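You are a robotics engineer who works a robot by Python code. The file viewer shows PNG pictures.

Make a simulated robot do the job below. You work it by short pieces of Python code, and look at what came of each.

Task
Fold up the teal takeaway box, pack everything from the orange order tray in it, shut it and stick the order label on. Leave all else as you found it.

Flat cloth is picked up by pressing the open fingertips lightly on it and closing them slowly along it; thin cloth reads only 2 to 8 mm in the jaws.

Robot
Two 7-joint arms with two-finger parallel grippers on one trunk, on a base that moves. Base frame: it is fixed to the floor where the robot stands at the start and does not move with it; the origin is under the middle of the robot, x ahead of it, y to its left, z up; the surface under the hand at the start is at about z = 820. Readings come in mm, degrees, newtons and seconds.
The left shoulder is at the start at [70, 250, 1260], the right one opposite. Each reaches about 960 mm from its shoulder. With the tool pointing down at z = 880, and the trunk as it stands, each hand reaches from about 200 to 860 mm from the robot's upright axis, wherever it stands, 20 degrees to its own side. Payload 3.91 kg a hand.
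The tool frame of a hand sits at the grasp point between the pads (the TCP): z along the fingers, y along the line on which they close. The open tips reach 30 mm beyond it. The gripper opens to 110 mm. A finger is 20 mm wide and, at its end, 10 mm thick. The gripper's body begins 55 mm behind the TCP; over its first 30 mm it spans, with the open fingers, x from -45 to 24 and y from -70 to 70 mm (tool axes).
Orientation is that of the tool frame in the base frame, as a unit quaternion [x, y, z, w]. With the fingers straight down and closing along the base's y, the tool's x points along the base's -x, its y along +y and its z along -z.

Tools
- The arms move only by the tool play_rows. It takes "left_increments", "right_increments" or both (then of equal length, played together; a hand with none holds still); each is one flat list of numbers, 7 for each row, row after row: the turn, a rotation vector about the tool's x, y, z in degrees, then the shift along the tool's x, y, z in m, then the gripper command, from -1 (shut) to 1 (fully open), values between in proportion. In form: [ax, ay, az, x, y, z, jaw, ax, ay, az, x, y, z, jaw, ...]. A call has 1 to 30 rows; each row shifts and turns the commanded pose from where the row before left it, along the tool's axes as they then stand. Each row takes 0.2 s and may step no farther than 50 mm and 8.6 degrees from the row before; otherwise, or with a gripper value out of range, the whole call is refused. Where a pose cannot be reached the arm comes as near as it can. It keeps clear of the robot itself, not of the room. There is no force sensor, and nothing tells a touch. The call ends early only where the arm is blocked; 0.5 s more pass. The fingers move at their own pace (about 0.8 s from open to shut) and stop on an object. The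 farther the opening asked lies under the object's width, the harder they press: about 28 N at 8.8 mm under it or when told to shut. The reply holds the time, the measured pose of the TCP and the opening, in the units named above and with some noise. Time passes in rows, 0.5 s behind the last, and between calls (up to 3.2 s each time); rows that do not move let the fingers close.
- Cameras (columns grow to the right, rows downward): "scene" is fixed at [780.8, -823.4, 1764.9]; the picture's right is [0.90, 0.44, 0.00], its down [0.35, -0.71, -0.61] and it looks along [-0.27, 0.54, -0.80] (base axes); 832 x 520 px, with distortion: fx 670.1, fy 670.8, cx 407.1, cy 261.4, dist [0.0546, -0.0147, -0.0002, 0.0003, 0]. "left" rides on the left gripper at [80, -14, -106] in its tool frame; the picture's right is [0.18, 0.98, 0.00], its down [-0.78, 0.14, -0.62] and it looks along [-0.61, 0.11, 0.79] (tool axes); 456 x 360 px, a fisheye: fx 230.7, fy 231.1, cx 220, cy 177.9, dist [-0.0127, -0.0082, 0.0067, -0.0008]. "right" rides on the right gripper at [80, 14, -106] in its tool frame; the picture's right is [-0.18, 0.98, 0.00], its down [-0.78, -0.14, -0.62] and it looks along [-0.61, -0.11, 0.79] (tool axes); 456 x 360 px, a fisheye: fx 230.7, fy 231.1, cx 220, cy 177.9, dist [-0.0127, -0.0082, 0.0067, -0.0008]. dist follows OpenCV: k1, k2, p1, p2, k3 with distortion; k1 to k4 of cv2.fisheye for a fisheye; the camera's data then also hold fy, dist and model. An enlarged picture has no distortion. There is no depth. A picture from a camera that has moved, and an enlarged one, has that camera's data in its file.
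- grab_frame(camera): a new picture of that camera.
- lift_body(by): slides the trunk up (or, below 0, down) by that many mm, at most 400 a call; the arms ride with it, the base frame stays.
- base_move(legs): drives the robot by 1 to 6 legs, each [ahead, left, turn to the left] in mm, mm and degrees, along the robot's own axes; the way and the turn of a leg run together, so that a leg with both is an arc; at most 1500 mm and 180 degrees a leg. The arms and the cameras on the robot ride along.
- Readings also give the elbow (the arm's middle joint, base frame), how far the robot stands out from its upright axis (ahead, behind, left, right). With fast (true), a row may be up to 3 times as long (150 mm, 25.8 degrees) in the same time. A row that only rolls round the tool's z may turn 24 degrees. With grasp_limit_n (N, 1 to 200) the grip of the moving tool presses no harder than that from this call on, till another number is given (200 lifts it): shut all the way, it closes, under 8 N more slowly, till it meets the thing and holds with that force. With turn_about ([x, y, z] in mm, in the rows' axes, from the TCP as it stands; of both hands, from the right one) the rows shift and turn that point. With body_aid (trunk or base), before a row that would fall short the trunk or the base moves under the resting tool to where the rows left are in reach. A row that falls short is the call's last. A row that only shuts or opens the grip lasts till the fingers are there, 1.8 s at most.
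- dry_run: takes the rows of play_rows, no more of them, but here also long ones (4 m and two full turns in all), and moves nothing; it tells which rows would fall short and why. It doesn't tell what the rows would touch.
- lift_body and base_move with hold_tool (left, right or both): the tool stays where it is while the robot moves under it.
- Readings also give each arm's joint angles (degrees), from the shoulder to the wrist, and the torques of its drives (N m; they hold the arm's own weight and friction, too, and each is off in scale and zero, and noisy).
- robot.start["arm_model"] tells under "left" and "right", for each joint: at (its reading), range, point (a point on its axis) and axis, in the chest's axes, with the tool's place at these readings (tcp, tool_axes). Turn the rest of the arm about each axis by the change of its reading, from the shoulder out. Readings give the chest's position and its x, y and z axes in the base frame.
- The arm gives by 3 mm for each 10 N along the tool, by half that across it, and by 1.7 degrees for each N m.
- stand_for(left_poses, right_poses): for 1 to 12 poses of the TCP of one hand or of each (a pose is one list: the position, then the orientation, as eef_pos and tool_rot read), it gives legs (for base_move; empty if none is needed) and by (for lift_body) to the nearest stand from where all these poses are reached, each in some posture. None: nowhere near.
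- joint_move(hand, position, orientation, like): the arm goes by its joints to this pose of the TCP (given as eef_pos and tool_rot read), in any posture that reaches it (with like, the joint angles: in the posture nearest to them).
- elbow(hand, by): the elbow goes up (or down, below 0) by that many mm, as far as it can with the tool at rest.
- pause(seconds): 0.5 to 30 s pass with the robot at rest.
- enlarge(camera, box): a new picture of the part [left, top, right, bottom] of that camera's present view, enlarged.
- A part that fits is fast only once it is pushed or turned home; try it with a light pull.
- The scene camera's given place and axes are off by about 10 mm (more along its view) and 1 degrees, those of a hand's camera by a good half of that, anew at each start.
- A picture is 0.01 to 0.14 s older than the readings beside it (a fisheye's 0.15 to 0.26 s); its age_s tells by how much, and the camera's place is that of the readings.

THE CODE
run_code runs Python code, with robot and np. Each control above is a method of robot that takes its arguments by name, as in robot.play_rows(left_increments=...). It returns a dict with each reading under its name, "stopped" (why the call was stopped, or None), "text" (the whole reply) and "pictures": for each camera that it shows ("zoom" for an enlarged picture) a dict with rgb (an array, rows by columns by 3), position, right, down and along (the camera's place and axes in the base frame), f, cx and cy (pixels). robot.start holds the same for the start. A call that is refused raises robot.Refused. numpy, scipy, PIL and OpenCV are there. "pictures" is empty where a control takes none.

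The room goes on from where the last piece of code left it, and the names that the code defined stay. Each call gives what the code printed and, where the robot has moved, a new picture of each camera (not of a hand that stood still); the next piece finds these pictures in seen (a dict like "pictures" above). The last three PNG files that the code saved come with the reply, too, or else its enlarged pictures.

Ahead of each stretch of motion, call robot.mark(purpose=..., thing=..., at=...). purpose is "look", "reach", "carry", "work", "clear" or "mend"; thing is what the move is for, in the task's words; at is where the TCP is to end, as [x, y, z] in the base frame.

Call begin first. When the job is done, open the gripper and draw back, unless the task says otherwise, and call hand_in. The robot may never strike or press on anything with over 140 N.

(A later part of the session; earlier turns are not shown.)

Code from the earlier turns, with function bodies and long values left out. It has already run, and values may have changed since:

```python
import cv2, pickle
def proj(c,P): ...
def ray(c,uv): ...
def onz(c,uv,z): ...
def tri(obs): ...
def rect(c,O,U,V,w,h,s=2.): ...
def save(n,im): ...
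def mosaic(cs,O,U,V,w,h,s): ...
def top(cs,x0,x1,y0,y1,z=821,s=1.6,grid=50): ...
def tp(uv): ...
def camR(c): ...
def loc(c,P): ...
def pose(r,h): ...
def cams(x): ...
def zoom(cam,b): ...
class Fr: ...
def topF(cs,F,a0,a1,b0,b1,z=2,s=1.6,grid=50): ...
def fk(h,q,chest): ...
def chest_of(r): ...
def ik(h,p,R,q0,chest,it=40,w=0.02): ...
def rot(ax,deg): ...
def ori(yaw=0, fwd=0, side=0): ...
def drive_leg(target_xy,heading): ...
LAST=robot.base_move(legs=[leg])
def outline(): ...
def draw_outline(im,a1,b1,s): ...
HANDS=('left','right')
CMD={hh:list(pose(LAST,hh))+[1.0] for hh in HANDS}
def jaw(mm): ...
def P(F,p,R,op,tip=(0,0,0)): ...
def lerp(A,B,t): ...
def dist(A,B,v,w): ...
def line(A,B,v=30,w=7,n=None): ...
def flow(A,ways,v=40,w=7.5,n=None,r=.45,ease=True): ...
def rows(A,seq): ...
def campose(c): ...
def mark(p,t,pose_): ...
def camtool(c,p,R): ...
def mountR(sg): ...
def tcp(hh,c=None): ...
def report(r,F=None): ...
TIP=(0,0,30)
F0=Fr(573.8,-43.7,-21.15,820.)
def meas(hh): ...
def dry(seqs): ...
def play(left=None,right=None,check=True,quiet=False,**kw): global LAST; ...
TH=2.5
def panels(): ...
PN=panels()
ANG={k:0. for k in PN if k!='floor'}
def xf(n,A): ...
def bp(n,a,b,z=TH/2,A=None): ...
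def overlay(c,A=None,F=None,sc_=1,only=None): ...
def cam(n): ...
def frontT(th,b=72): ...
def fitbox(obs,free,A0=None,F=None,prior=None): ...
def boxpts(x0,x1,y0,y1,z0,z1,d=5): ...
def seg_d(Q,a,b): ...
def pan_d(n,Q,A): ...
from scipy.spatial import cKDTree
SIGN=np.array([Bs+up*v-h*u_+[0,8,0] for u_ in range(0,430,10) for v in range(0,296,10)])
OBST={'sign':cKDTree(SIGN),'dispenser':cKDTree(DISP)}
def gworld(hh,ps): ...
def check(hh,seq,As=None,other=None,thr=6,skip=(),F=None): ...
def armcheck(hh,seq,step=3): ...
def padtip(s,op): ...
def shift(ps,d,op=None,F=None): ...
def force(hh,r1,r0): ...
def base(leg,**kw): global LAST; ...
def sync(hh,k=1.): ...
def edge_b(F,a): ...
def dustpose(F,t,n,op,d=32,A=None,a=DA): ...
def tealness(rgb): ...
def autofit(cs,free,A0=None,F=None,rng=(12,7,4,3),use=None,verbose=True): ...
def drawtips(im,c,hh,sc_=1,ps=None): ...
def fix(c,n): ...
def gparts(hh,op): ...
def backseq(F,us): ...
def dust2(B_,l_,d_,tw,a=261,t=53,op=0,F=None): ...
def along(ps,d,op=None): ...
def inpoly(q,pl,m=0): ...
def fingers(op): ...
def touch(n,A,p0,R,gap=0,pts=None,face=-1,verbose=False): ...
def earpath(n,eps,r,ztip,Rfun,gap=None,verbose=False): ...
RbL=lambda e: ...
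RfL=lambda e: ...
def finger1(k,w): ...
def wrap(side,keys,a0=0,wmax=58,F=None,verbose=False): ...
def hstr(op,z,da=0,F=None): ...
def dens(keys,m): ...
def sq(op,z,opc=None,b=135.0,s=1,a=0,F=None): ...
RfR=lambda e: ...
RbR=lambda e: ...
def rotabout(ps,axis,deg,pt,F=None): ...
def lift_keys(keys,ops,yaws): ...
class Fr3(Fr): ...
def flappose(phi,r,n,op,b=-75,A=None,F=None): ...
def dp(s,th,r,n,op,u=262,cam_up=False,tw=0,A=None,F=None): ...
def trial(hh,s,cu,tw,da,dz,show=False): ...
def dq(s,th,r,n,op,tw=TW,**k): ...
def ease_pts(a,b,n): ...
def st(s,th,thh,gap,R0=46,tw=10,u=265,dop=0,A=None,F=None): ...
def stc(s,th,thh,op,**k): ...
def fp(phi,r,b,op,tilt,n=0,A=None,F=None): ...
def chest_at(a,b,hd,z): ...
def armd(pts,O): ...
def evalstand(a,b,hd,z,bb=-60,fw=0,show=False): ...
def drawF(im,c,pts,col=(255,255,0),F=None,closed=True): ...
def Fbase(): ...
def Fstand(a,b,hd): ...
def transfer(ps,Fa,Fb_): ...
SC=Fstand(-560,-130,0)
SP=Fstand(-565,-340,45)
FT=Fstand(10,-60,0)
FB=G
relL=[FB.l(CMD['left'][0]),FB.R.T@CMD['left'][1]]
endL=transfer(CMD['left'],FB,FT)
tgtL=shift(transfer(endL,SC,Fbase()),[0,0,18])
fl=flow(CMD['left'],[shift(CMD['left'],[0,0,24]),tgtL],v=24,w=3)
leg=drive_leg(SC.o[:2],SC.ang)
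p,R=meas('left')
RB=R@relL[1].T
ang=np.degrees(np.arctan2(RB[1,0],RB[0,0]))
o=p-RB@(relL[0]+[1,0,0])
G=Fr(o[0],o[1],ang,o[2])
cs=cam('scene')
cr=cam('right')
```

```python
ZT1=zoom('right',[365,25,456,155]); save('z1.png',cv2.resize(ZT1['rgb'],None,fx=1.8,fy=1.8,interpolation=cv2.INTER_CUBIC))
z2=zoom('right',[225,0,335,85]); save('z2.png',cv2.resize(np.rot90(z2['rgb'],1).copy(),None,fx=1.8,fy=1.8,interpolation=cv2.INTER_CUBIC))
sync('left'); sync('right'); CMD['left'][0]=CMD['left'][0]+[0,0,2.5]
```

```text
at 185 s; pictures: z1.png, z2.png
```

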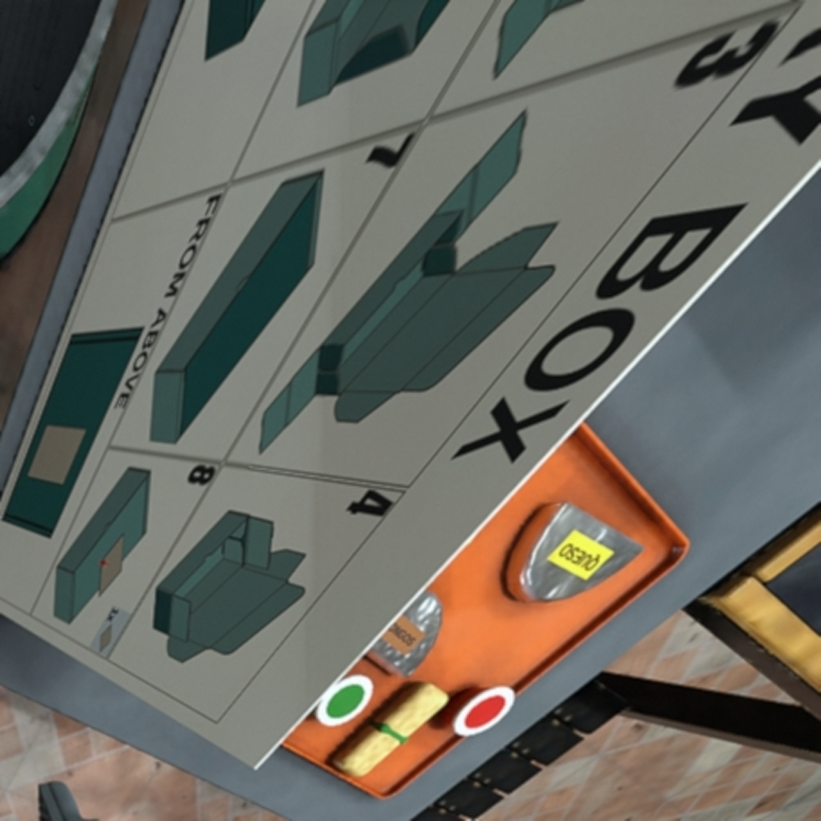

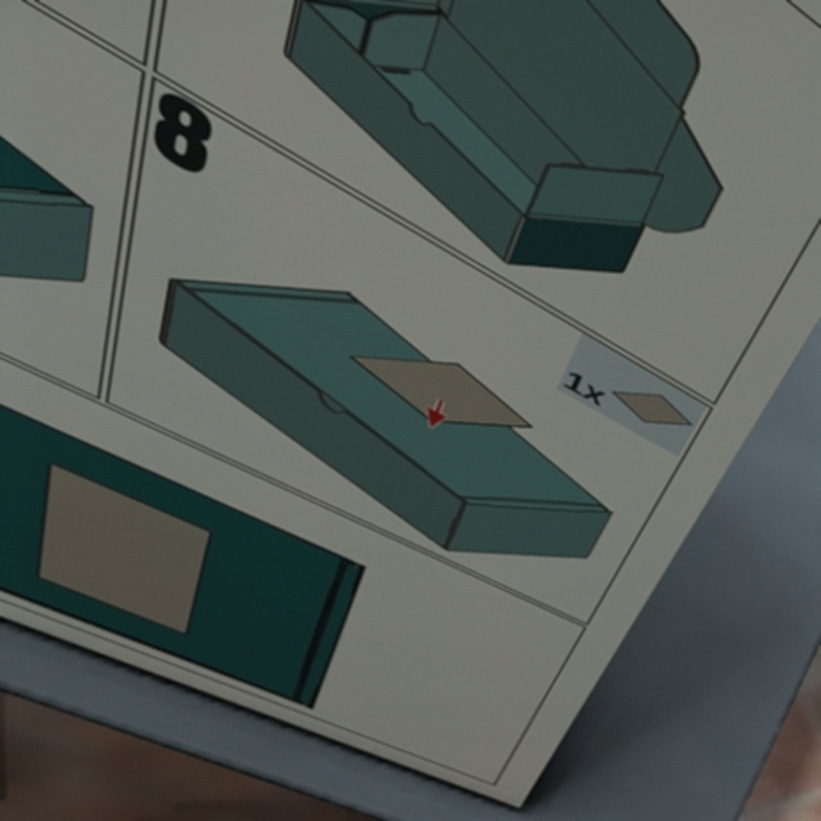

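```python
dn=shift(CMD['left'],[0,0,-14.5])
mark('carry','teal takeaway box',dn)
play(left=line(CMD['left'],shift(CMD['left'],[0,0,-9]),n=1)+[dn],quiet=True)
op_=shift(dn,[0,0,0],34); up=shift(op_,[-15,0,100])
mark('clear','teal takeaway box',up)
play(left=[op_]+flow(op_,[shift(op_,[0,0,65]),up],v=35))
cs=zoom('scene',[360,140,660,345]); cl=cam('left')
A,G=autofit([cs,cl],['x','y','t','lid','flap','dL','dR','B','F'],F=Fr(o[0],o[1],ang,820.))
print(F0.l(G.o),G.ang)
save('s.png',overlay(cs,A,G)); save('l.png',overlay(cl,A,G,2))
```

```text
left at [  93.86 -237.25  162.51] err [-0.3  -3.98  0.09] [ 0.2  -0.04  0.05] | read [  94.86 -236.74  161.  ] open 34.0 
    q [ 61.  42. -80. 100.  67. -85.  57.] elbow [-126.   63.  393.] tq [20.96, 5.33, 7.94, 3.71, 0.02, -0.7, -0.25]
right at [ -142.73 -1108.62   348.15] err [-0.15 -3.86 -2.64] [-0.06  0.2   0.  ] | read [ -142.74 -1105.93   348.8 ] open 69.9 
    q [  55.  116.  -70.  110.  -80.   75. -124.] elbow [ -503. -1066.   634.] tq [1.03, 14.05, 8.86, -1.34, 0.22, -0.21, -0.14]
{'x': 3.9, 'y': -1.7, 't': -0.2, 'lid': -37.4, 'flap': 51.3, 'dL': 90.8, 'dR': 78.3, 'B': 87.8, 'F': 86.9} n 516 med 0.56
[ 13.36 -58.99   0.  ] -21.76591795053468
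at 188 s; pictures: scene, left, s.png, l.png
```

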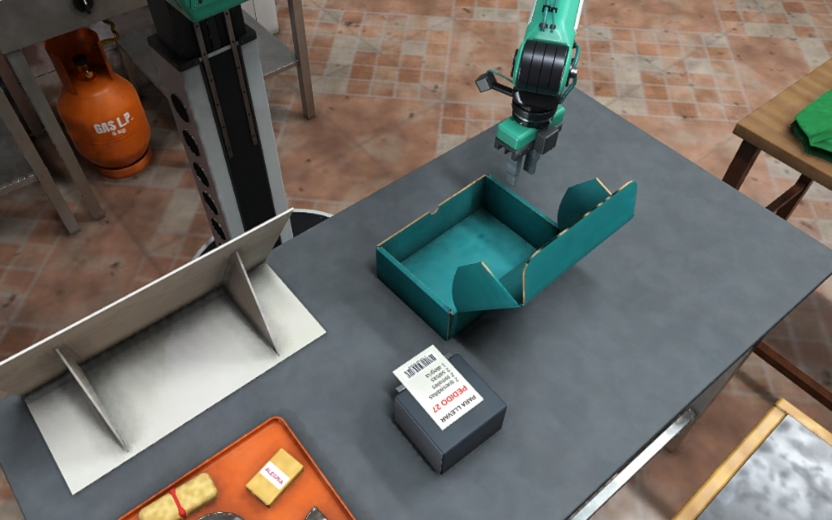

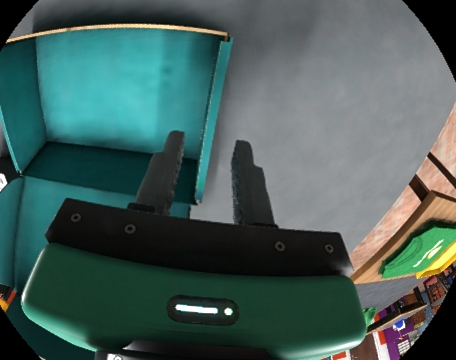

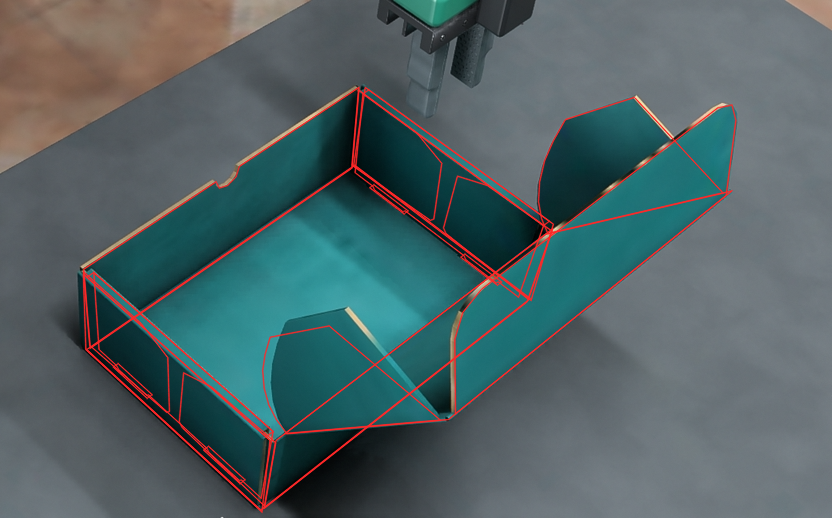

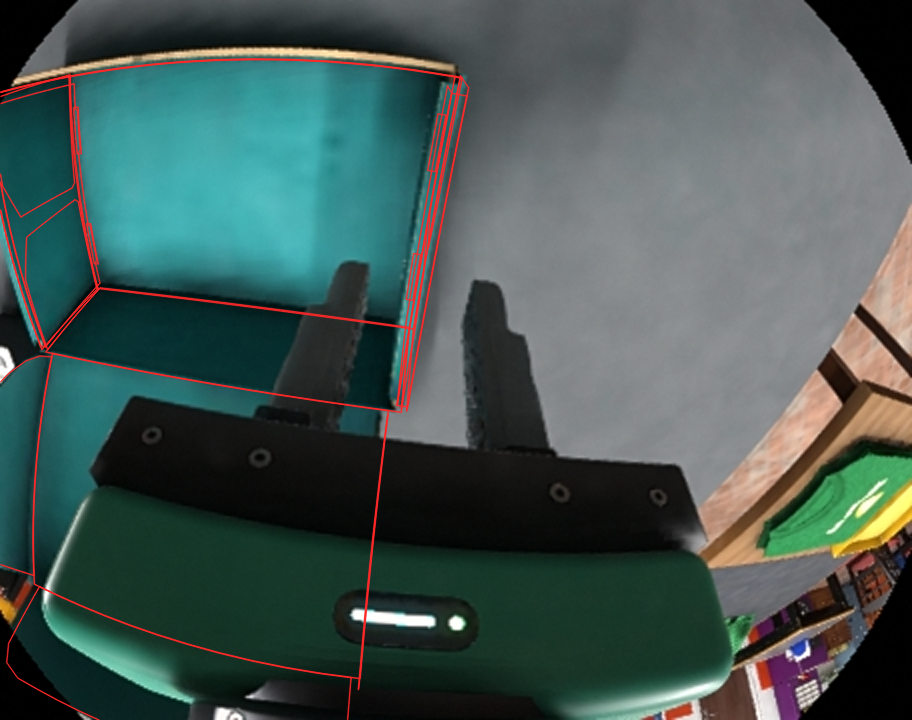

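```python
for hh in HANDS:
    p,R=meas(hh); CMD[hh][0][:2]=p[:2]
A,G=autofit([cs,cl],['x','y','t','lid','flap'],F=Fr(o[0],o[1],ang,820.),use=['F','B','lid','flap','dL'])
print(F0.l(G.o),G.ang)
za=zoom('left',[165,170,225,230]); zb=zoom('left',[0,145,60,205]); zc=zoom('left',[195,10,255,70])
save('z.png',np.vstack([np.hstack([z['rgb'] for z in (za,zb,zc)]),np.hstack([overlay(z,A,G) for z in (za,zb,zc)])]))
zd=zoom('scene',[425,285,505,335]); ze=zoom('scene',[520,200,600,250])
save('z2.png',np.vstack([np.hstack([z['rgb'] for z in (zd,ze)]),np.hstack([overlay(z,A,G) for z in (zd,ze)])]))
```

```text
{'x': 1.6, 'y': -2.9, 't': -0.1, 'lid': -35.0, 'flap': 50.7} n 281 med 0.78
[ 11.13 -60.11   0.  ] -21.650206379156106
at 188 s; pictures: z.png, z2.png
```

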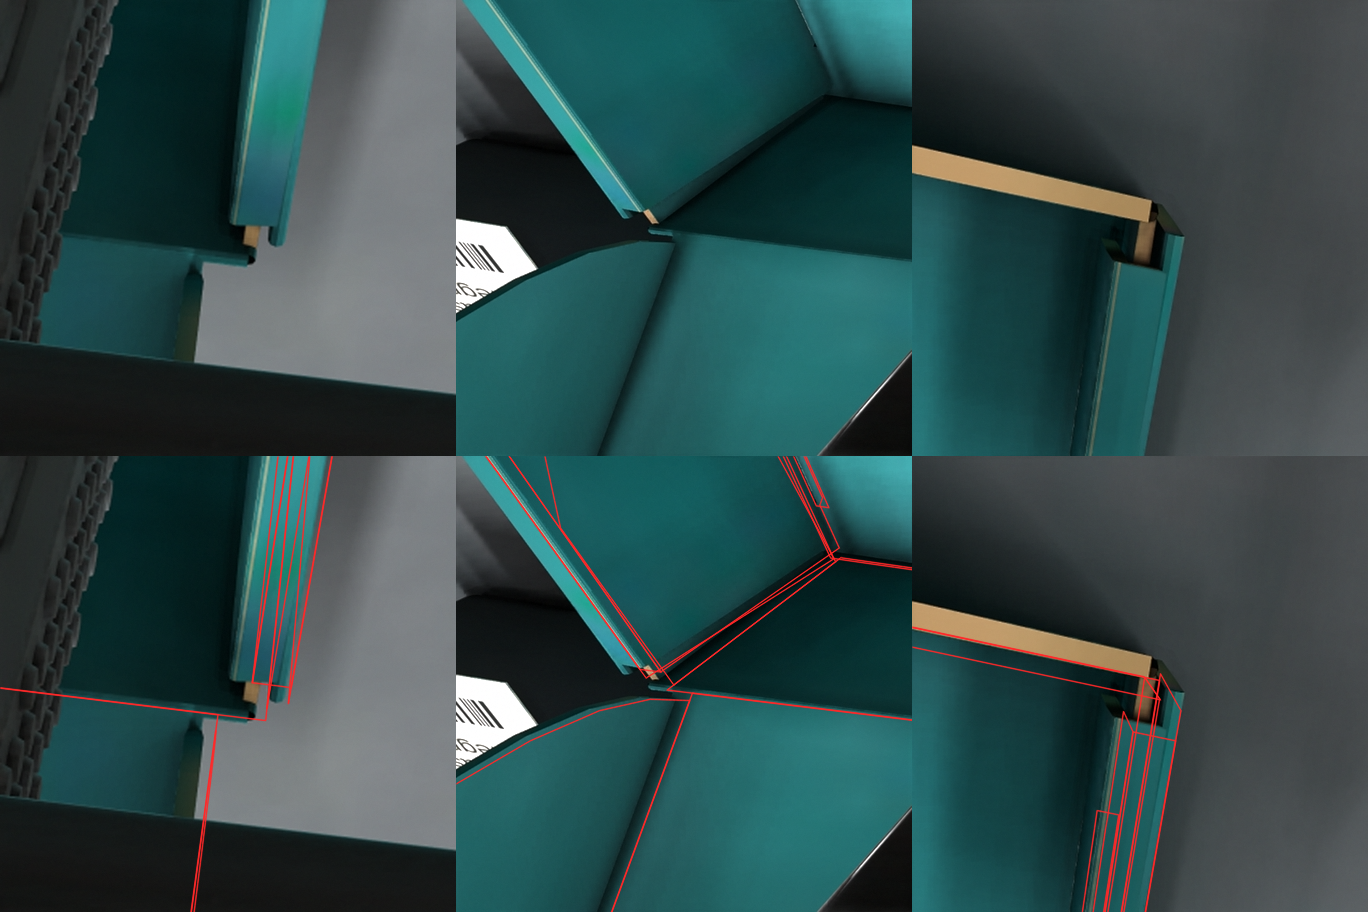

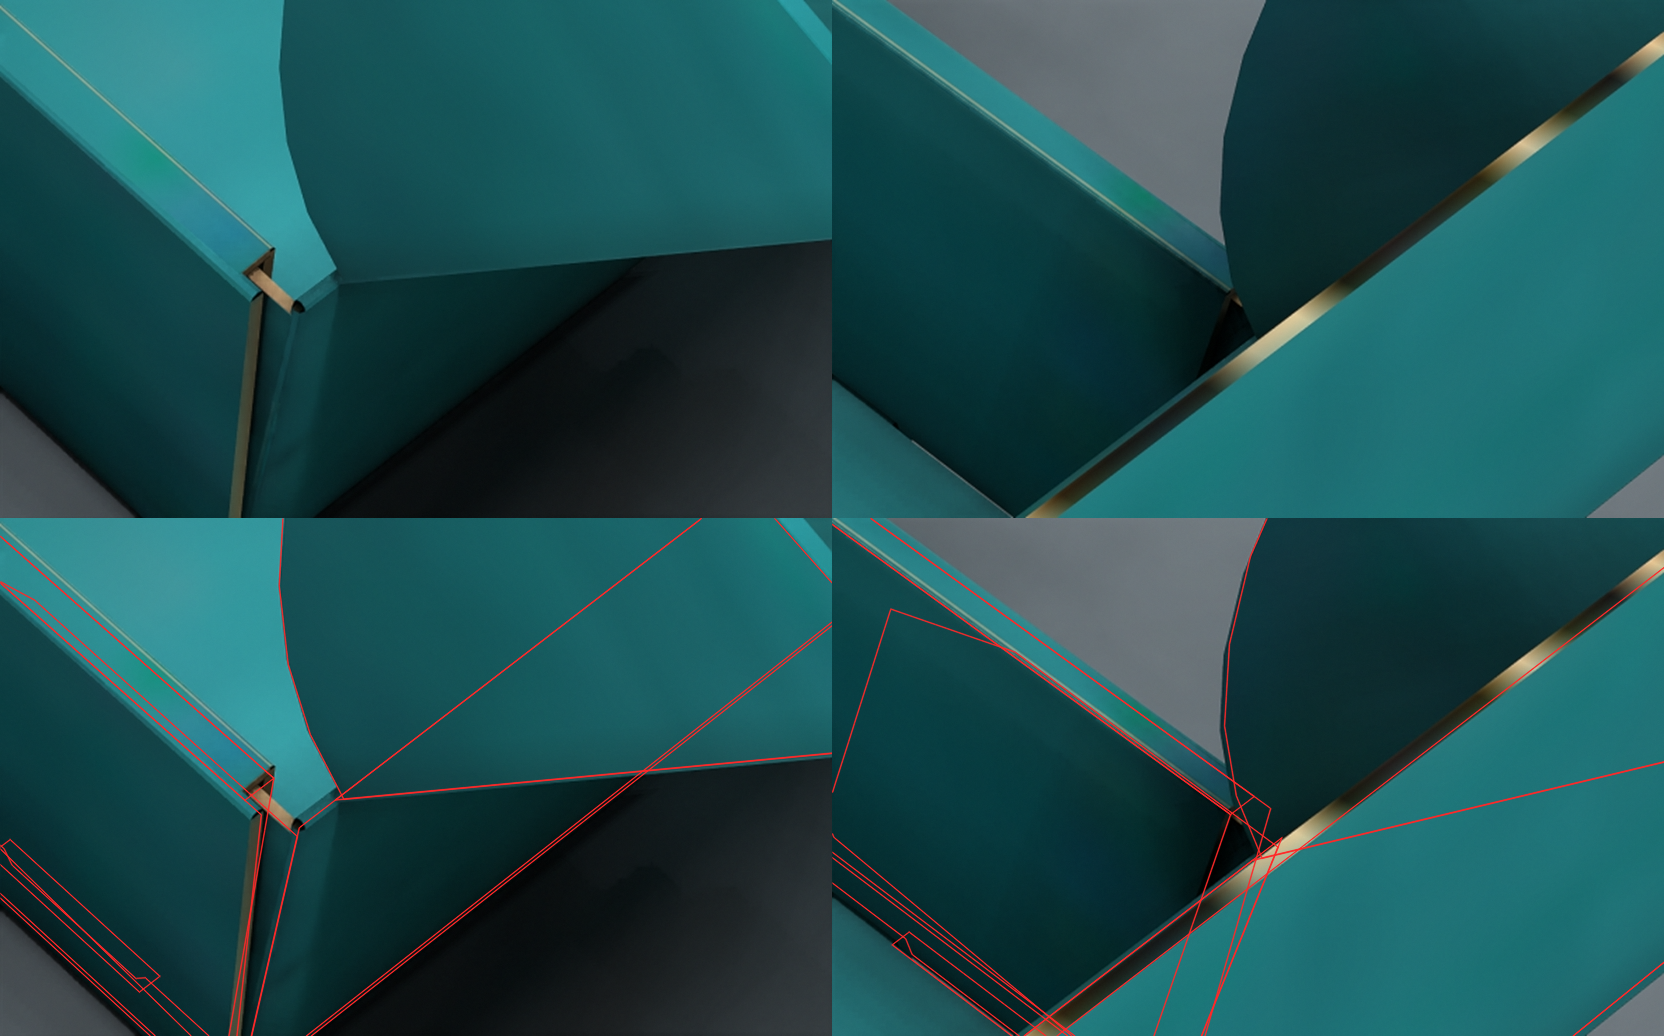

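```python
FB=G; ANG.update(A)
leg=drive_leg(SP.o[:2],SP.ang); print(leg)
mark('reach','food in the orange order tray',transfer(CMD['right'],Fbase(),SP))
base(leg)
for hh in HANDS: 
    p,R=meas(hh); print(hh,F0.l(p),F0.l(CMD[hh][0]))
cr=cam('right'); save('r.png',cv2.resize(cr['rgb'],None,fx=2,fy=2))
```

```text
[-84.01537069248097, -201.91411261923008, 45.55]
None [-75.4, -154.1, 23.7] [-72.8, -154.4, 1361.6] [-797.0, 143.0]
left [-311.84  198.51  160.91] [-311.03  198.13  162.42]
right [ 118.2  -595.66  348.88] [ 118.8  -594.87  350.79]
at 191 s; pictures: scene, right, left, r.png
```

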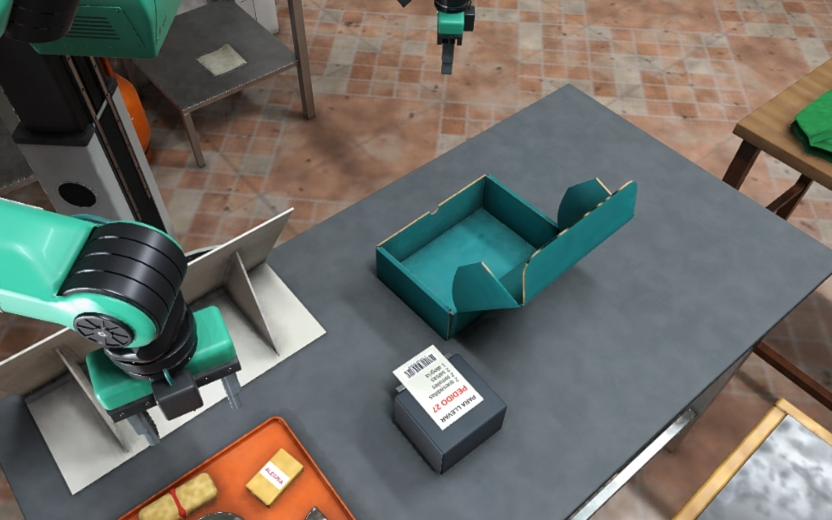

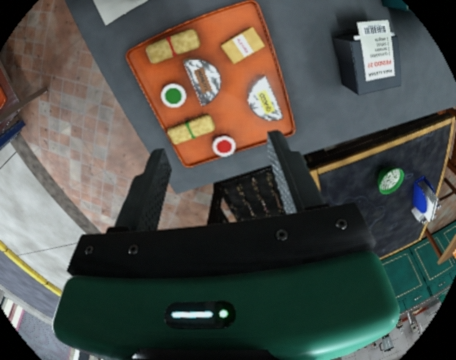

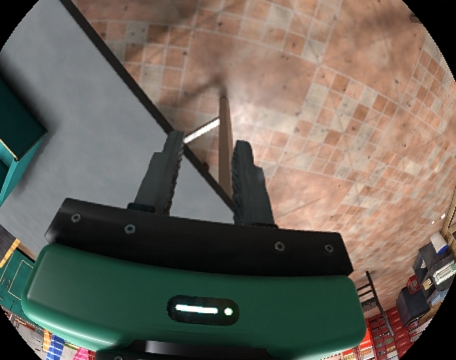

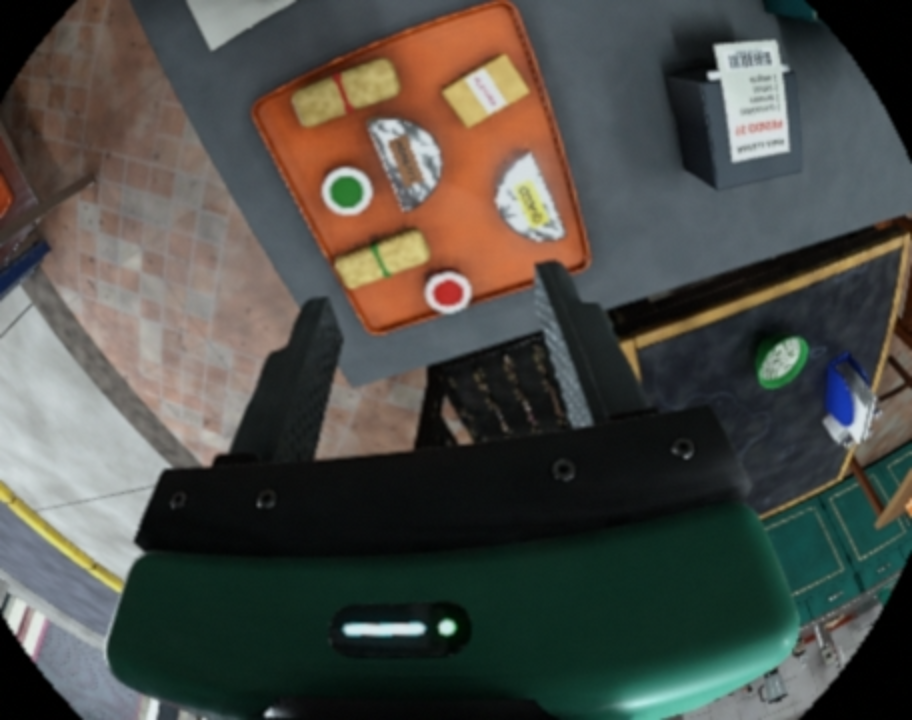

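```python
TL=[zoom('right',[x,y,x+76,y+76]) for y in (0,50,100) for x in (120,175,230)]
im=topF(TL,F0,-10,360,-790,-440,z=25,s=2.6,grid=50); save('t.png',im)
ZS=zoom('scene',[110,400,370,520]); save('zs.png',ZS['rgb'])
ZLAB_P=zoom('right',[328,10,412,100]); save('zl.png',ZLAB_P['rgb'])
print(TL[4]['position'],F0.l(TL[4]['position']))
```

```text
[ 413.43 -583.33 1277.08] [  45.14 -561.14  457.08]
at 191 s; pictures: t.png, zs.png, zl.png
```

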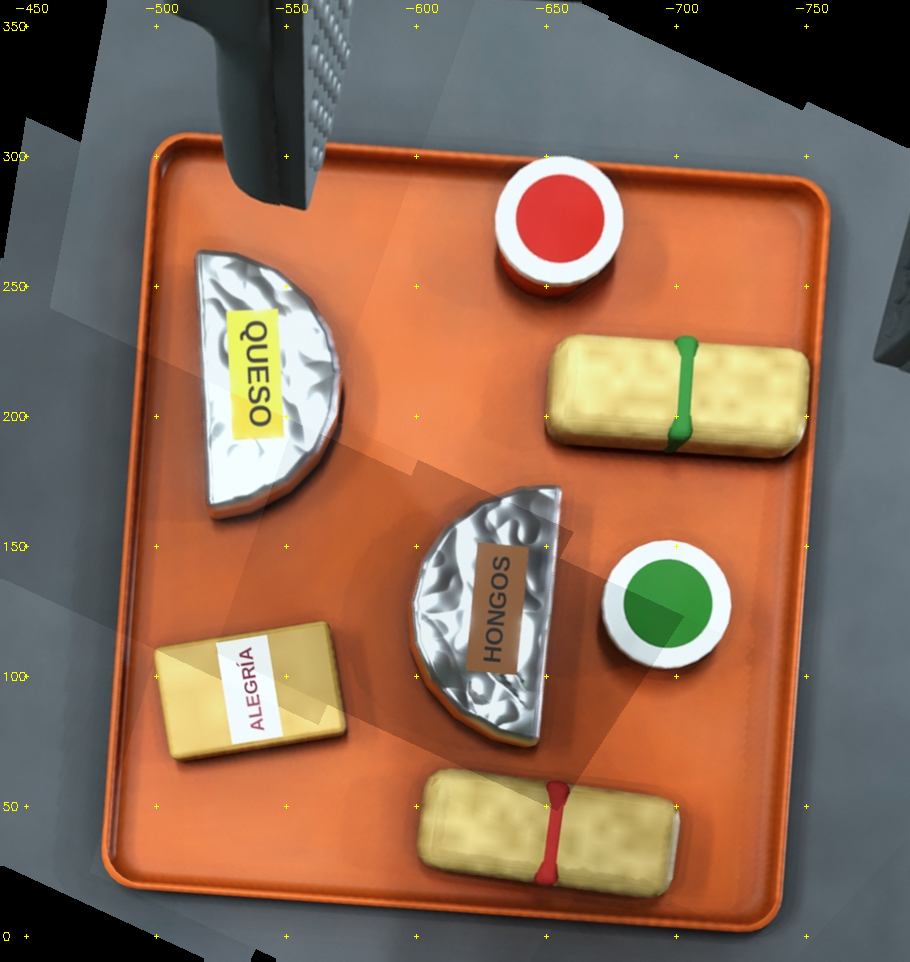

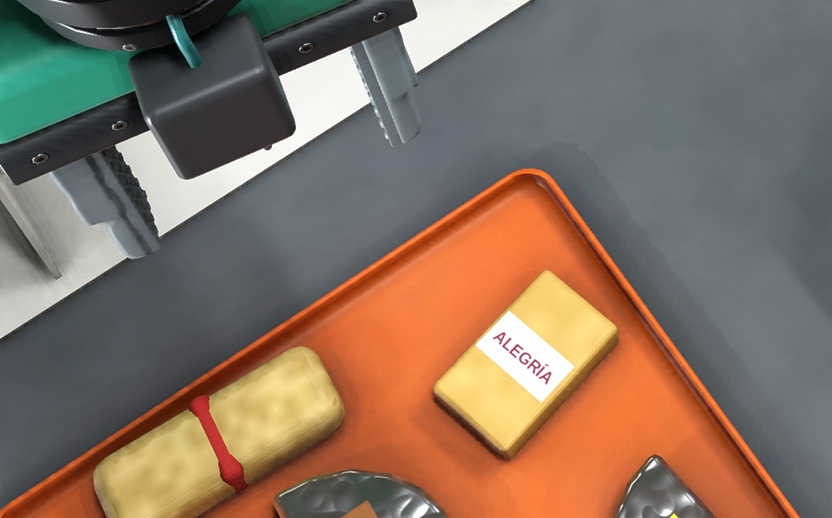

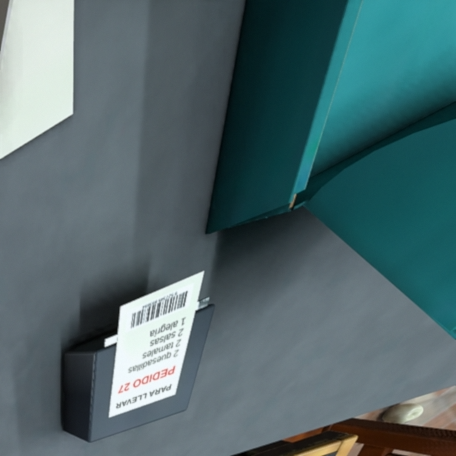

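```python
def tri2(rays):
    A_=np.zeros((3,3)); b_=np.zeros(3)
    for p,d in rays:
        d=d/np.linalg.norm(d); M=np.eye(3)-np.outer(d,d); A_+=M; b_+=M@p
    x=np.linalg.solve(A_,b_); return x,max(np.linalg.norm(np.cross(d/np.linalg.norm(d),x-p)) for p,d in rays)
pc=TL[4]['position']
def rm(u,v): return (pc,F0.w([360-v/2.6,-440-u/2.6,25])-pc)
def rc(c,u,v,s=1): return (c['position'],ray(c,((u+.5)/s-.5,(v+.5)/s-.5)))
for n,m,o_ in [('red cup',(560,219),rc(ZT1,485,710,1.8)),('green cup',(667,604),rc(ZT1,346,701,1.8)),('queso',(255,374),rc(ZT1,580,554,1.8)),('hongos',(497,608),rc(ZT1,402,634,1.8)),('green band',(685,390),rc(ZT1,391,733,1.8)),
   ('tray FL',(163,143),rc(ZT1,688,548,1.8)),('tray FR',(820,188),rc(ZT1,385,797,1.8)),('alegria',(250,689),rc(ZS,524,357)),('red band',(552,833),rc(ZS,213,435)),('tray NL',(112,877),rc(ZS,532,169)),('hongos tip',(538,741),rc(ZS,275,495)),('queso tip',(209,506),rc(ZS,655,456))]:
    x,e=tri2([rm(*m),o_]); print(n,F0.l(x),round(e,1))
zz=zoom('right',[200,120,250,170]); z3=zoom('right',[235,65,295,125]); z4=zoom('right',[150,60,230,140])
save('z.png',np.hstack([zz['rgb'],z3['rgb'],z4['rgb']]))
z5=zoom('scene',[235,440,315,512]); z6=zoom('scene',[130,465,230,520]); save('z2.png',np.vstack([z5['rgb'],z6['rgb']]))
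```

```text
red cup [ 271.   -651.99   31.5 ] 2.2
green cup [ 125.7  -693.02   32.25] 1.3
queso [ 216.19 -536.26   22.66] 1.9
hongos [ 125.38 -630.12   27.49] 0.7
green band [ 208.68 -701.38   25.66] 1.9
tray FL [ 310.32 -498.98   14.02] 2.5
tray FR [ 294.36 -760.1    11.56] 1.3
alegria [  96.35 -533.65   15.51] 2.0
red band [  40.45 -650.11   26.37] 2.0
tray NL [  21.62 -477.5     4.62] 1.9
hongos tip [  76.35 -644.97   20.7 ] 3.0
queso tip [ 168.25 -517.65   15.41] 1.8
at 191 s; pictures: z.png, z2.png
```

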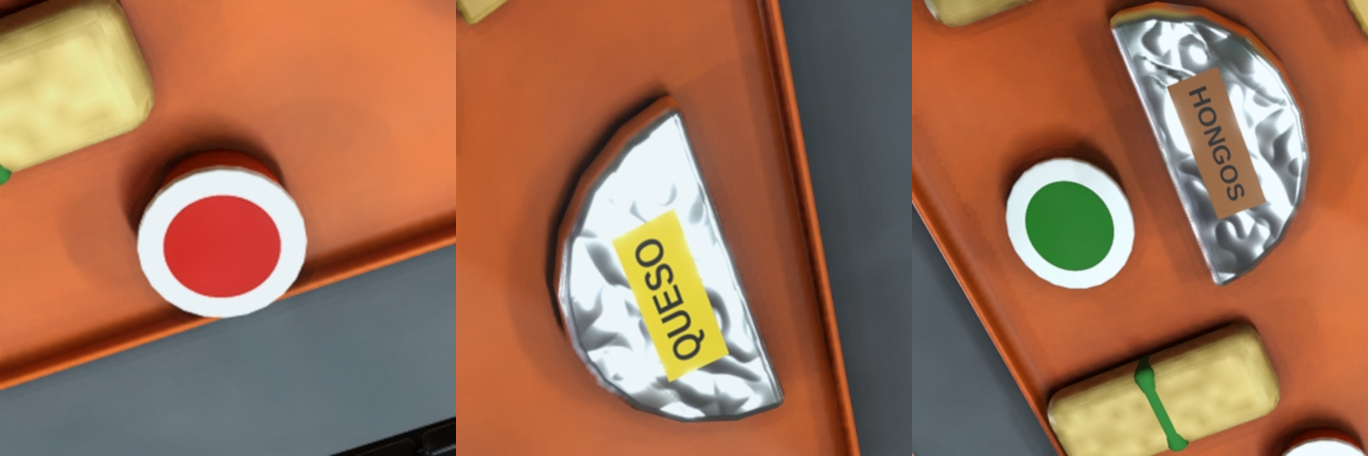

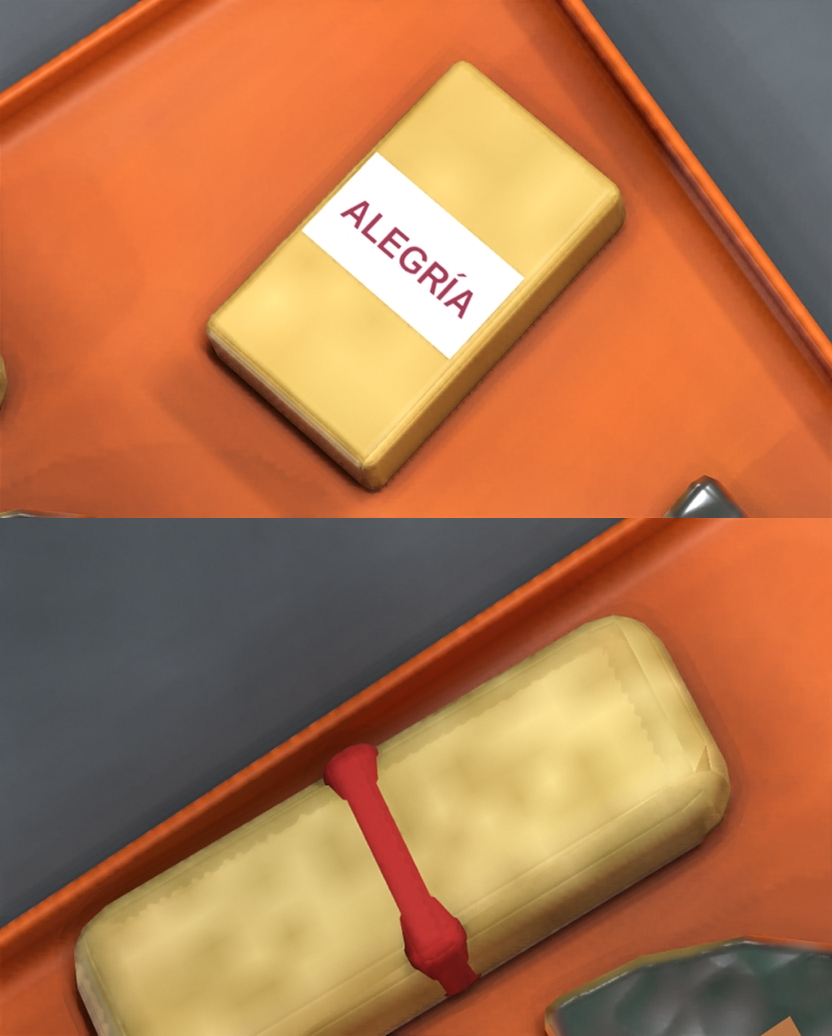

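```python
def mz(u,v,z):
    p,d=rm(u,v); return F0.l(p+d*(820+z-p[2])/d[2])[:2]+[0,1]
def rr(l,w,c=7): return np.array([(-l/2+c,-w/2),(l/2-c,-w/2),(l/2,-w/2+c),(l/2,w/2-c),(l/2-c,w/2),(-l/2+c,w/2),(-l/2,w/2-c),(-l/2,-w/2+c)])
IT={}   # item frame: x along its length; Fr origin at its underside
def setit(n,c,ang,poly,h,name,w): IT[n]=dict(F=Fr(*F0.w([c[0],c[1],0])[:2],F0.ang+ang,823.),poly=poly,h=h,name=name,w=w); print(n,np.round(c,1),round(ang,1),np.ptp(poly,axis=0).round(1))
def rectit(n,px,z,h,name,c=7):
    Q=np.array([mz(u,v,z) for u,v in px]); L=(Q[0]-Q[1]+Q[3]-Q[2])/2; W=(Q[0]-Q[3]+Q[1]-Q[2])/2
    setit(n,Q.mean(0),np.degrees(np.arctan2(L[1],L[0])),rr(np.linalg.norm(L),np.linalg.norm(W),c),h,name,np.linalg.norm(W))
rectit('al',[(155,649),(327,622),(346,731),(173,759)],17,14,'alegría',2)
rectit('tg',[(549,333),(810,347),(805,459),(544,445)],18,26,'tamal with the green band')
rectit('tr',[(421,765),(682,786),(674,899),(414,877)],18,26,'tamal with the red band')
def halfit(n,e1,e2,ap,name):
    p1,p2,pa=[mz(*e,22) for e in (e1,e2,ap)]; L=p1-p2; l=np.linalg.norm(L); x=L/l; y=np.array([-x[1],x[0]]); m=(p1+p2)/2; w=(pa-m)@y; s=np.sign(w); w=abs(w)
    t=np.radians(np.linspace(0,180,13)); poly=np.c_[l/2*np.cos(t),s*(w*np.sin(t)-w/2)]
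    setit(n,m+y*s*w/2,np.degrees(np.arctan2(x[1],x[0])),poly,19,name,w)
halfit('qq',(196,252),(209,506),(342,378),'quesadilla QUESO'); halfit('qh',(561,487),(538,741),(412,602),'quesadilla HONGOS')
t=np.radians(np.arange(0,360,20)); circ=24.3*np.c_[np.cos(t),np.sin(t)]
setit('sr',mz(560,219,33),0,circ,30,'red salsa cup',48.5); setit('sg',mz(667,604,33),0,circ,30,'green salsa cup',48.5)
TRAYO=np.array([mz(*e,13) for e in ((148,130),(832,178),(780,934),(101,885))]); print(TRAYO)
def prism_d(W,F,poly,h):
    L=F.l(W); q=L[:,:2]; de=np.min([seg_d(q,poly[i],poly[(i+1)%len(poly)]) for i in range(len(poly))],0); ins=np.zeros(len(q),bool)
    for i in range(len(poly)):
        a,b=poly[i],poly[(i+1)%len(poly)]
        if a[1]!=b[1]: ins^=((a[1]>q[:,1])!=(b[1]>q[:,1]))&(q[:,0]<(b[0]-a[0])*(q[:,1]-a[1])/(b[1]-a[1])+a[0])
    dz=np.maximum(L[:,2]-h,-L[:,2]); dx=np.where(ins,-de,de)
    return np.where((dx<0)&(dz<0),np.maximum(dx,dz),np.hypot(np.maximum(dx,0),np.maximum(dz,0)))
def itpts(n):
    pl=IT[n]['poly']; L=np.vstack([np.linspace(pl[i],pl[(i+1)%len(pl)],max(2,int(np.linalg.norm(pl[i]-pl[(i+1)%len(pl)])/4))) for i in range(len(pl))])
    return np.vstack([np.c_[L,np.full(len(L),z)] for z in (0,IT[n]['h']/2,IT[n]['h'])])
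def rimpts():
    o=[]; c=TRAYO.mean(0)
    for i in range(4):
        a,b=TRAYO[i],TRAYO[(i+1)%4]; x=(b-a)/np.linalg.norm(b-a); y=np.array([-x[1],x[0]]); y*=np.sign((c-a)@y)
        for d,z in ((0,13),(2,13.5),(4,13),(5.5,8),(7,4)): o.append(np.c_[np.linspace(a+d*y,b+d*y,150),np.full(150,z)])
    return F0.w(np.vstack(o))
RIM=cKDTree(rimpts())
def boxcloud(A=None,F=None):
    F=F or FB; A={**ANG,**(A or {})}; o=[]
    for n in ('F','B','lid','flap','dL','dR','sL','sR'):
        pl=np.array(PN[n][3],float); L=np.vstack([np.linspace(pl[i],pl[(i+1)%len(pl)],max(2,int(np.linalg.norm(pl[i]-pl[(i+1)%len(pl)])/6))) for i in range(len(pl))])
        if n=='lid': L=np.vstack([L,np.mgrid[175:337:20,-110:120:20].reshape(2,-1).T])
        R,t=xf(n,A); o.append(F.w(np.c_[L,np.full(len(L),TH/2)]@R.T+t))
    return np.vstack(o)
def wrist_d(O,pts,axs):
    d=O-pts[5]; h=d@axs[5]; r=np.linalg.norm(d-np.outer(h,axs[5]),axis=1); return np.hypot(np.maximum(np.abs(h)-60,0),np.maximum(r-50,0)).min()
def check2(hh,seq,held=None,target=None,thr=8,As=None,skip=(),ch=None,q0=None,other=None):
    res={}; q=np.array(LAST[hh+'_joint angles'] if q0 is None else q0); ch=ch or chest_of(LAST); Q=[]; oh='left' if hh=='right' else 'right'
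    DISP=OBST['dispenser'].data; BC=boxcloud()
    for i,ps in enumerate(seq):
        A={**ANG,**((As[min(i,len(As)-1)] if isinstance(As,list) else As) or {})}
        if As: BC=boxcloud(A)
        parts=gworld(hh,ps)
        if held: parts['held']=(held[1]+itpts(held[0])@held[2].T)@ps[1].T+ps[0]
        T=cKDTree(np.vstack(list(gworld(oh,other[min(i,len(other)-1)]).values()))) if other else None
        for k,W in parts.items():
            L=FB.l(W); ds={}
            if np.linalg.norm(L.mean(0)[:2])<480: ds={n:pan_d(n,L,A).min() for n in ('F','B','lid','flap','dL','dR','iL','iR','sL','sR','oL','oR') if (k,n) not in skip and n not in skip}
            if k!='held': ds['floor']=L[:,2].min()-3+4
            for n,t in OBST.items(): ds[n]=(t.query(W)[0].min()-3)/(2.5 if n=='sign' else 1)
            ds['rim']=RIM.query(W)[0].min()
            if T: ds['other hand']=T.query(W)[0].min()-5
            for n,v in IT.items():
                if (held and n==held[0]) or n in skip or np.linalg.norm(v['F'].o-W.mean(0))>190: continue
                ds[n]=prism_d(W,v['F'],v['poly'],v['h']).min()
            for n,d in ds.items():
                if d<thr: res.setdefault((k,n),[]).append((i,round(float(d),1)))
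        q,ep,er,pts=ik(hh,ps[0],ps[1],q,ch,it=25,w=0.004); _,_,pts,axs=fk(hh,q,ch); Q.append(q)
        if ep+5*er>2: res.setdefault(('arm','reach'),[]).append((i,-round(ep+5*er)))
        for n,O in (('sign',SIGN),('box',BC),('dispenser',DISP)):
            d=min(seg_d(O,pts[3],pts[5]).min()-50,seg_d(O,pts[1],pts[3]).min()-58,np.linalg.norm(O-pts[3],axis=1).min()-78,wrist_d(O,pts,axs),seg_d(O,pts[5],ps[0]-112*ps[1][:,2]).min()-45)
            if d<30: res.setdefault(('arm',n),[]).append((i,round(float(d))))
    for k,v in res.items(): print('  ',hh,k,v if len(v)<5 else [v[0],'..',min(v,key=lambda e:e[1]),'..',v[-1]])
    Q=np.array(Q); print('  ',hh,len(seq),'rows; q end',np.round(Q[-1]).astype(int),'max dq',np.abs(np.diff(Q,axis=0)).max().round() if len(Q)>1 else 0,'q7',Q[:,6].min().round(),Q[:,6].max().round())
    return Q[-1]
im=topF(TL,F0,-10,360,-790,-440,z=20,s=2.2,grid=0)
c_=TL[4]
for n,v in IT.items():
    W=v['F'].w(np.c_[v['poly'],np.full(len(v['poly']),v['h']*(.6 if n[0]=='t' else 1))]); L=F0.l(pc+(W-pc)*((840-pc[2])/(W[:,2:]-pc[2])))
    cv2.polylines(im,[(np.c_[(-440-L[:,1])*2.2,(360-L[:,0])*2.2]*16).astype(np.int32)],True,(0,0,255),1,cv2.LINE_AA,4)
save('t.png',im)
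```

```text
al [  95.4 -534.8] 99.1 [68.4 43.5]
tg [ 210.3 -701.6] 86.9 [102.2  43.8]
tr [  40.  -651.1] 85.3 [102.2  44.1]
qq [ 216.8 -543.5] 2.9 [98.5 54. ]
qh [ 126.8 -624.4] -5.2 [98.8 53.5]
sr [ 271.5 -652.6] 0 [48.6 47.9]
sg [ 126.2 -693. ] 0 [48.6 47.9]
[[ 317.36 -494.14]
 [ 298.38 -764.52]
 [  -0.46 -743.97]
 [  18.91 -475.56]]
at 191 s; pictures: t.png
```

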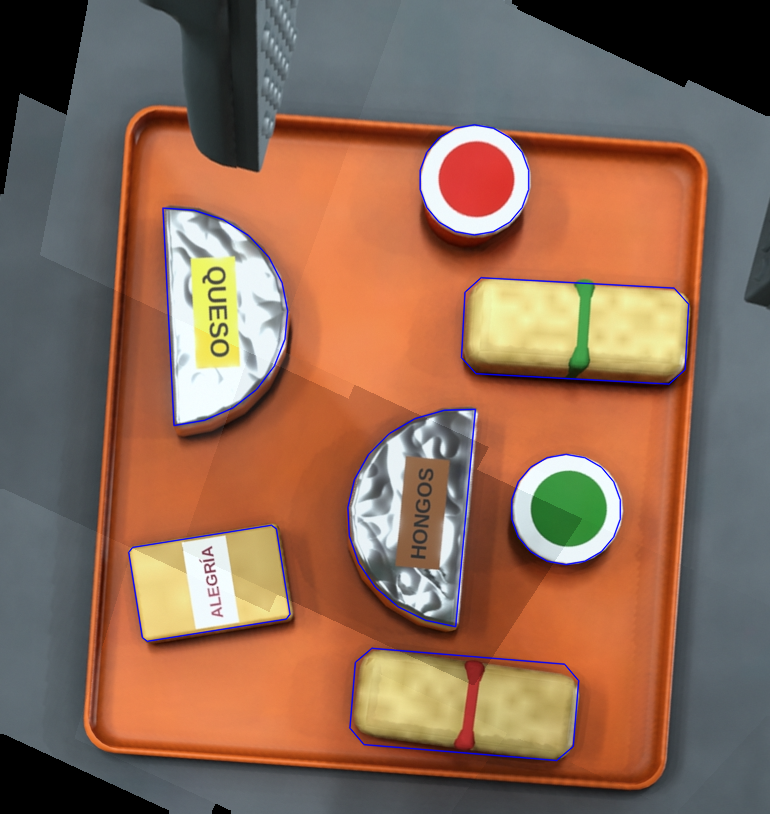

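```python
def grasp(n,yaw,z,op,off=0,fwd=0):
    c=F0.l(IT[n]['F'].w([off,0,0]))
    return P(F0,[c[0],c[1],z],rot('z',yaw)@ori(0,fwd),op,tip=TIP)
def iang(n): return IT[n]['F'].ang-F0.ang
g=grasp('al',iang('al')-180,8,60); pre=shift(g,[0,0,55])
s=flow(CMD['right'],[shift(g,[0,0,110]),pre],v=42,w=8)
q=check2('right',s+line(pre,g))
mark('reach','alegría',g)
play(right=s)
def draw_items(c,names=None,sc_=1):
    im=cv2.resize(c['rgb'],None,fx=sc_,fy=sc_,interpolation=cv2.INTER_CUBIC).copy()
    for n,v in IT.items():
        if names and n not in names: continue
        pl=v['poly']; L=np.vstack([np.linspace(pl[i],pl[(i+1)%len(pl)],6) for i in range(len(pl))])
        for z,col in ((v['h']*(.6 if n[0]=='t' else 1),(0,0,255)),(0,(255,0,255))):
            W=v['F'].w(np.c_[L,np.full(len(L),z)]); 
            if c.get('model')!='fisheye' and ((W-c['position'])@c['along']).min()<5: continue
            uv=(proj(c,W)+.5)*sc_-.5
            if np.abs(uv).max()<5000: cv2.polylines(im,[(uv*16).astype(np.int32)],True,col,1,cv2.LINE_AA,4)
    return im
def zoom_at(camn,W,half):
    c=cam(camn); u,v=proj(c,np.array([W]))[0]; H,Wd=c['rgb'].shape[:2]; k=Wd/H if camn=='scene' else 1
    u=np.clip(u,half*k,Wd-half*k); v=np.clip(v,half,H-half)
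    return zoom(camn,[u-half*k,v-half,u+half*k,v+half])
z=zoom_at('right',IT['al']['F'].o,62); cr=cam('right')
save('z.png',np.hstack([draw_items(z,sc_=1.5),cv2.copyMakeBorder(draw_items(cr,sc_=1.9),0,0,0,0,0)]))
```

```text
right 14 rows; q end [  38   87  -88   97 -101   41  -39] max dq 9.0 q7 -121.0 -39.0
left at [-325.2   254.2   162.08] err [-0.8  -1.22 -0.34] [ 0.18 -0.09  0.1 ] | read [-326.35  255.71  160.4 ] open 34.0 
    q [ 61.  42. -80. 100.  67. -85.  57.] elbow [-689.  312.  394.] tq [20.61, 4.11, 7.8, 3.33, -0.02, -0.62, -0.32]
right at [  89.87 -475.86   92.02] err [ 1.42 -1.94 -0.98] [ 0.03  0.2  -0.21] | read [  87.12 -473.16   92.4 ] open 59.7 
    q [  40.   94.  -85.  104. -100.   45.  -40.] elbow [ -65. -692.  546.] tq [5.17, 18.1, 6.46, 1.28, 0.11, -0.29, -0.09]
at 194 s; pictures: scene, right, z.png
```

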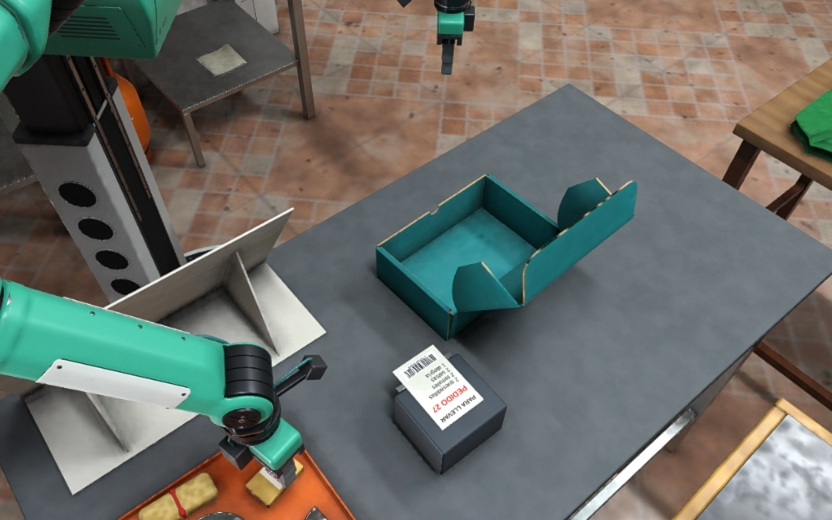

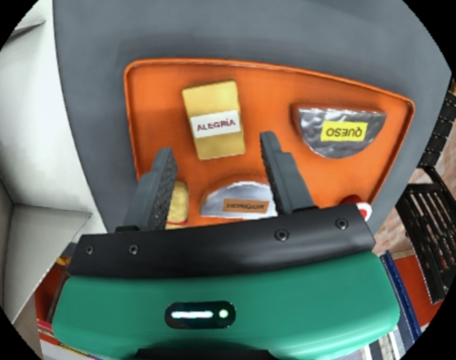

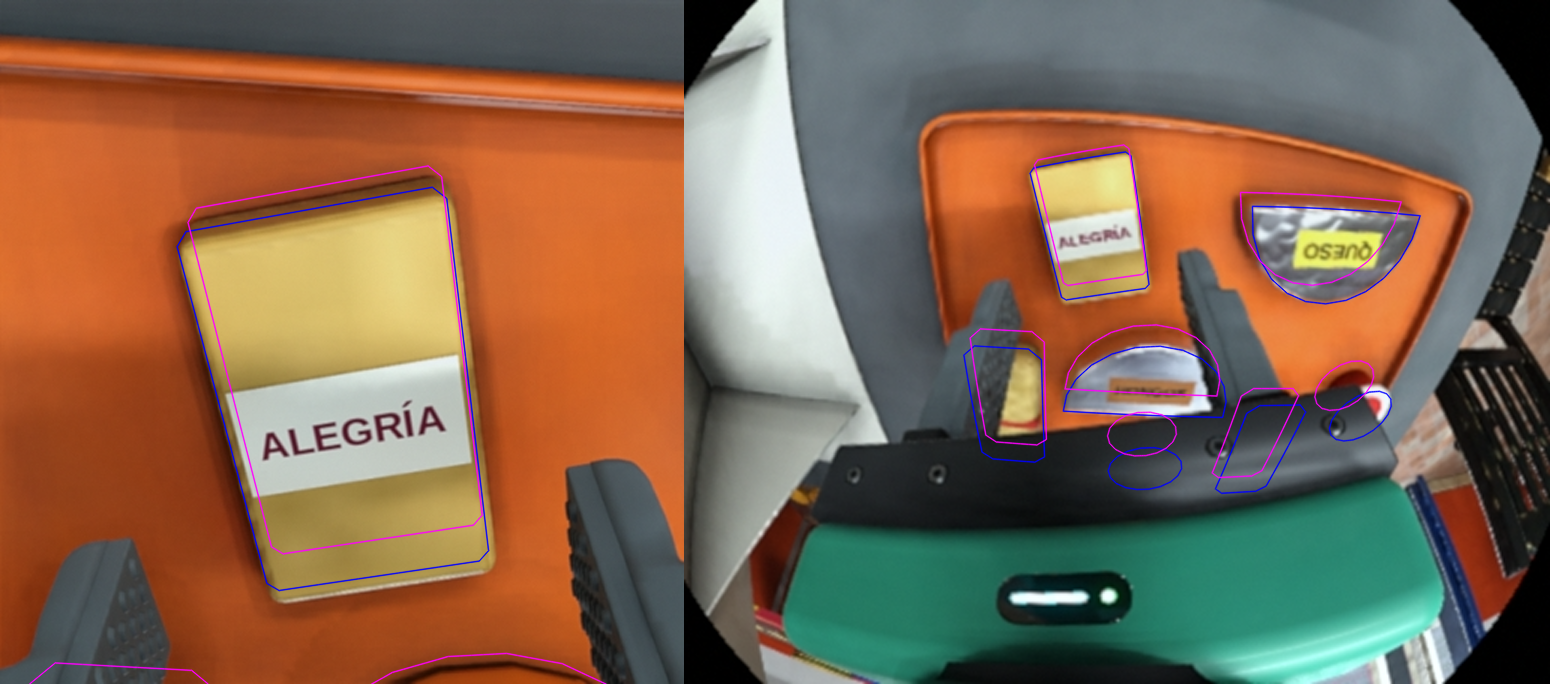

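```python
g=shift(g,[-1,1,0],F=F0)
mark('reach','alegría',g)
play(right=flow(CMD['right'],[g],v=30,n=3)+[shift(g,[0,0,0],0)],grasp_limit_n=12)
def holdof(n):
    p,R=CMD['right'][:2]; F=IT[n]['F']; return (n,R.T@(F.o-p),R.T@F.R)
def placepose(H,a,b,ang,z=2.5,F=None):
    F=F or FB; G=Fr(*F.w([a,b,0])[:2],F.ang+ang,820.+z); R=G.R@H[2].T
    return [G.o-R@H[1],R,-1.],G
def carry(H,pl,ztop=135,via=(25,-330),k=.5):
    A=CMD['right']; up=shift(A,[0,0,75]); dn=shift(pl,[0,0,112])
    m=lerp(A,pl,k); m[0]=F0.w([via[0],via[1],ztop+30])
    return flow(A,[up,m,dn,pl],v=44,w=8,r=.42)
H=holdof('al'); pl,Gp=placepose(H,-38,0,90,z=3.5)
sc=carry(H,pl,ztop=130,via=(45,-330)); q=check2('right',sc,held=H)
check2('right',[shift(pl,[0,0,0],53)],skip=('al',),q0=q)
```

```text
left at [-325.13  254.1   162.1 ] err [-0.73 -1.31 -0.33] [ 0.19 -0.1   0.11] | read [-326.35  255.71  160.4 ] open 34.0 
    q [ 61.  42. -80. 100.  67. -85.  58.] elbow [-689.  312.  394.] tq [20.36, 4.68, 7.65, 3.33, 0.05, -0.61, -0.31]
right at [  87.26 -475.08   36.73] err [-0.18 -2.15 -1.27] [ 0.22  0.02 -0.12] | read [  87.25 -473.76   38.1 ] open 44.6 
    q [  37.   88.  -87.   98. -102.   41.  -39.] elbow [ -48. -672.  513.] tq [6.02, 18.37, 6.47, 1.05, 0.2, -0.29, -0.15]
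   right 17 rows; q end [  53   33  -82   83 -120   75    8] max dq 7.0 q7 -40.0 10.0
   right ('f-', 'F') [(0, 2.6)]
   right 1 rows; q end [  53   33  -82   83 -119   74    8] max dq 0 q7 8.0 8.0
at 196 s; pictures: scene, right
```

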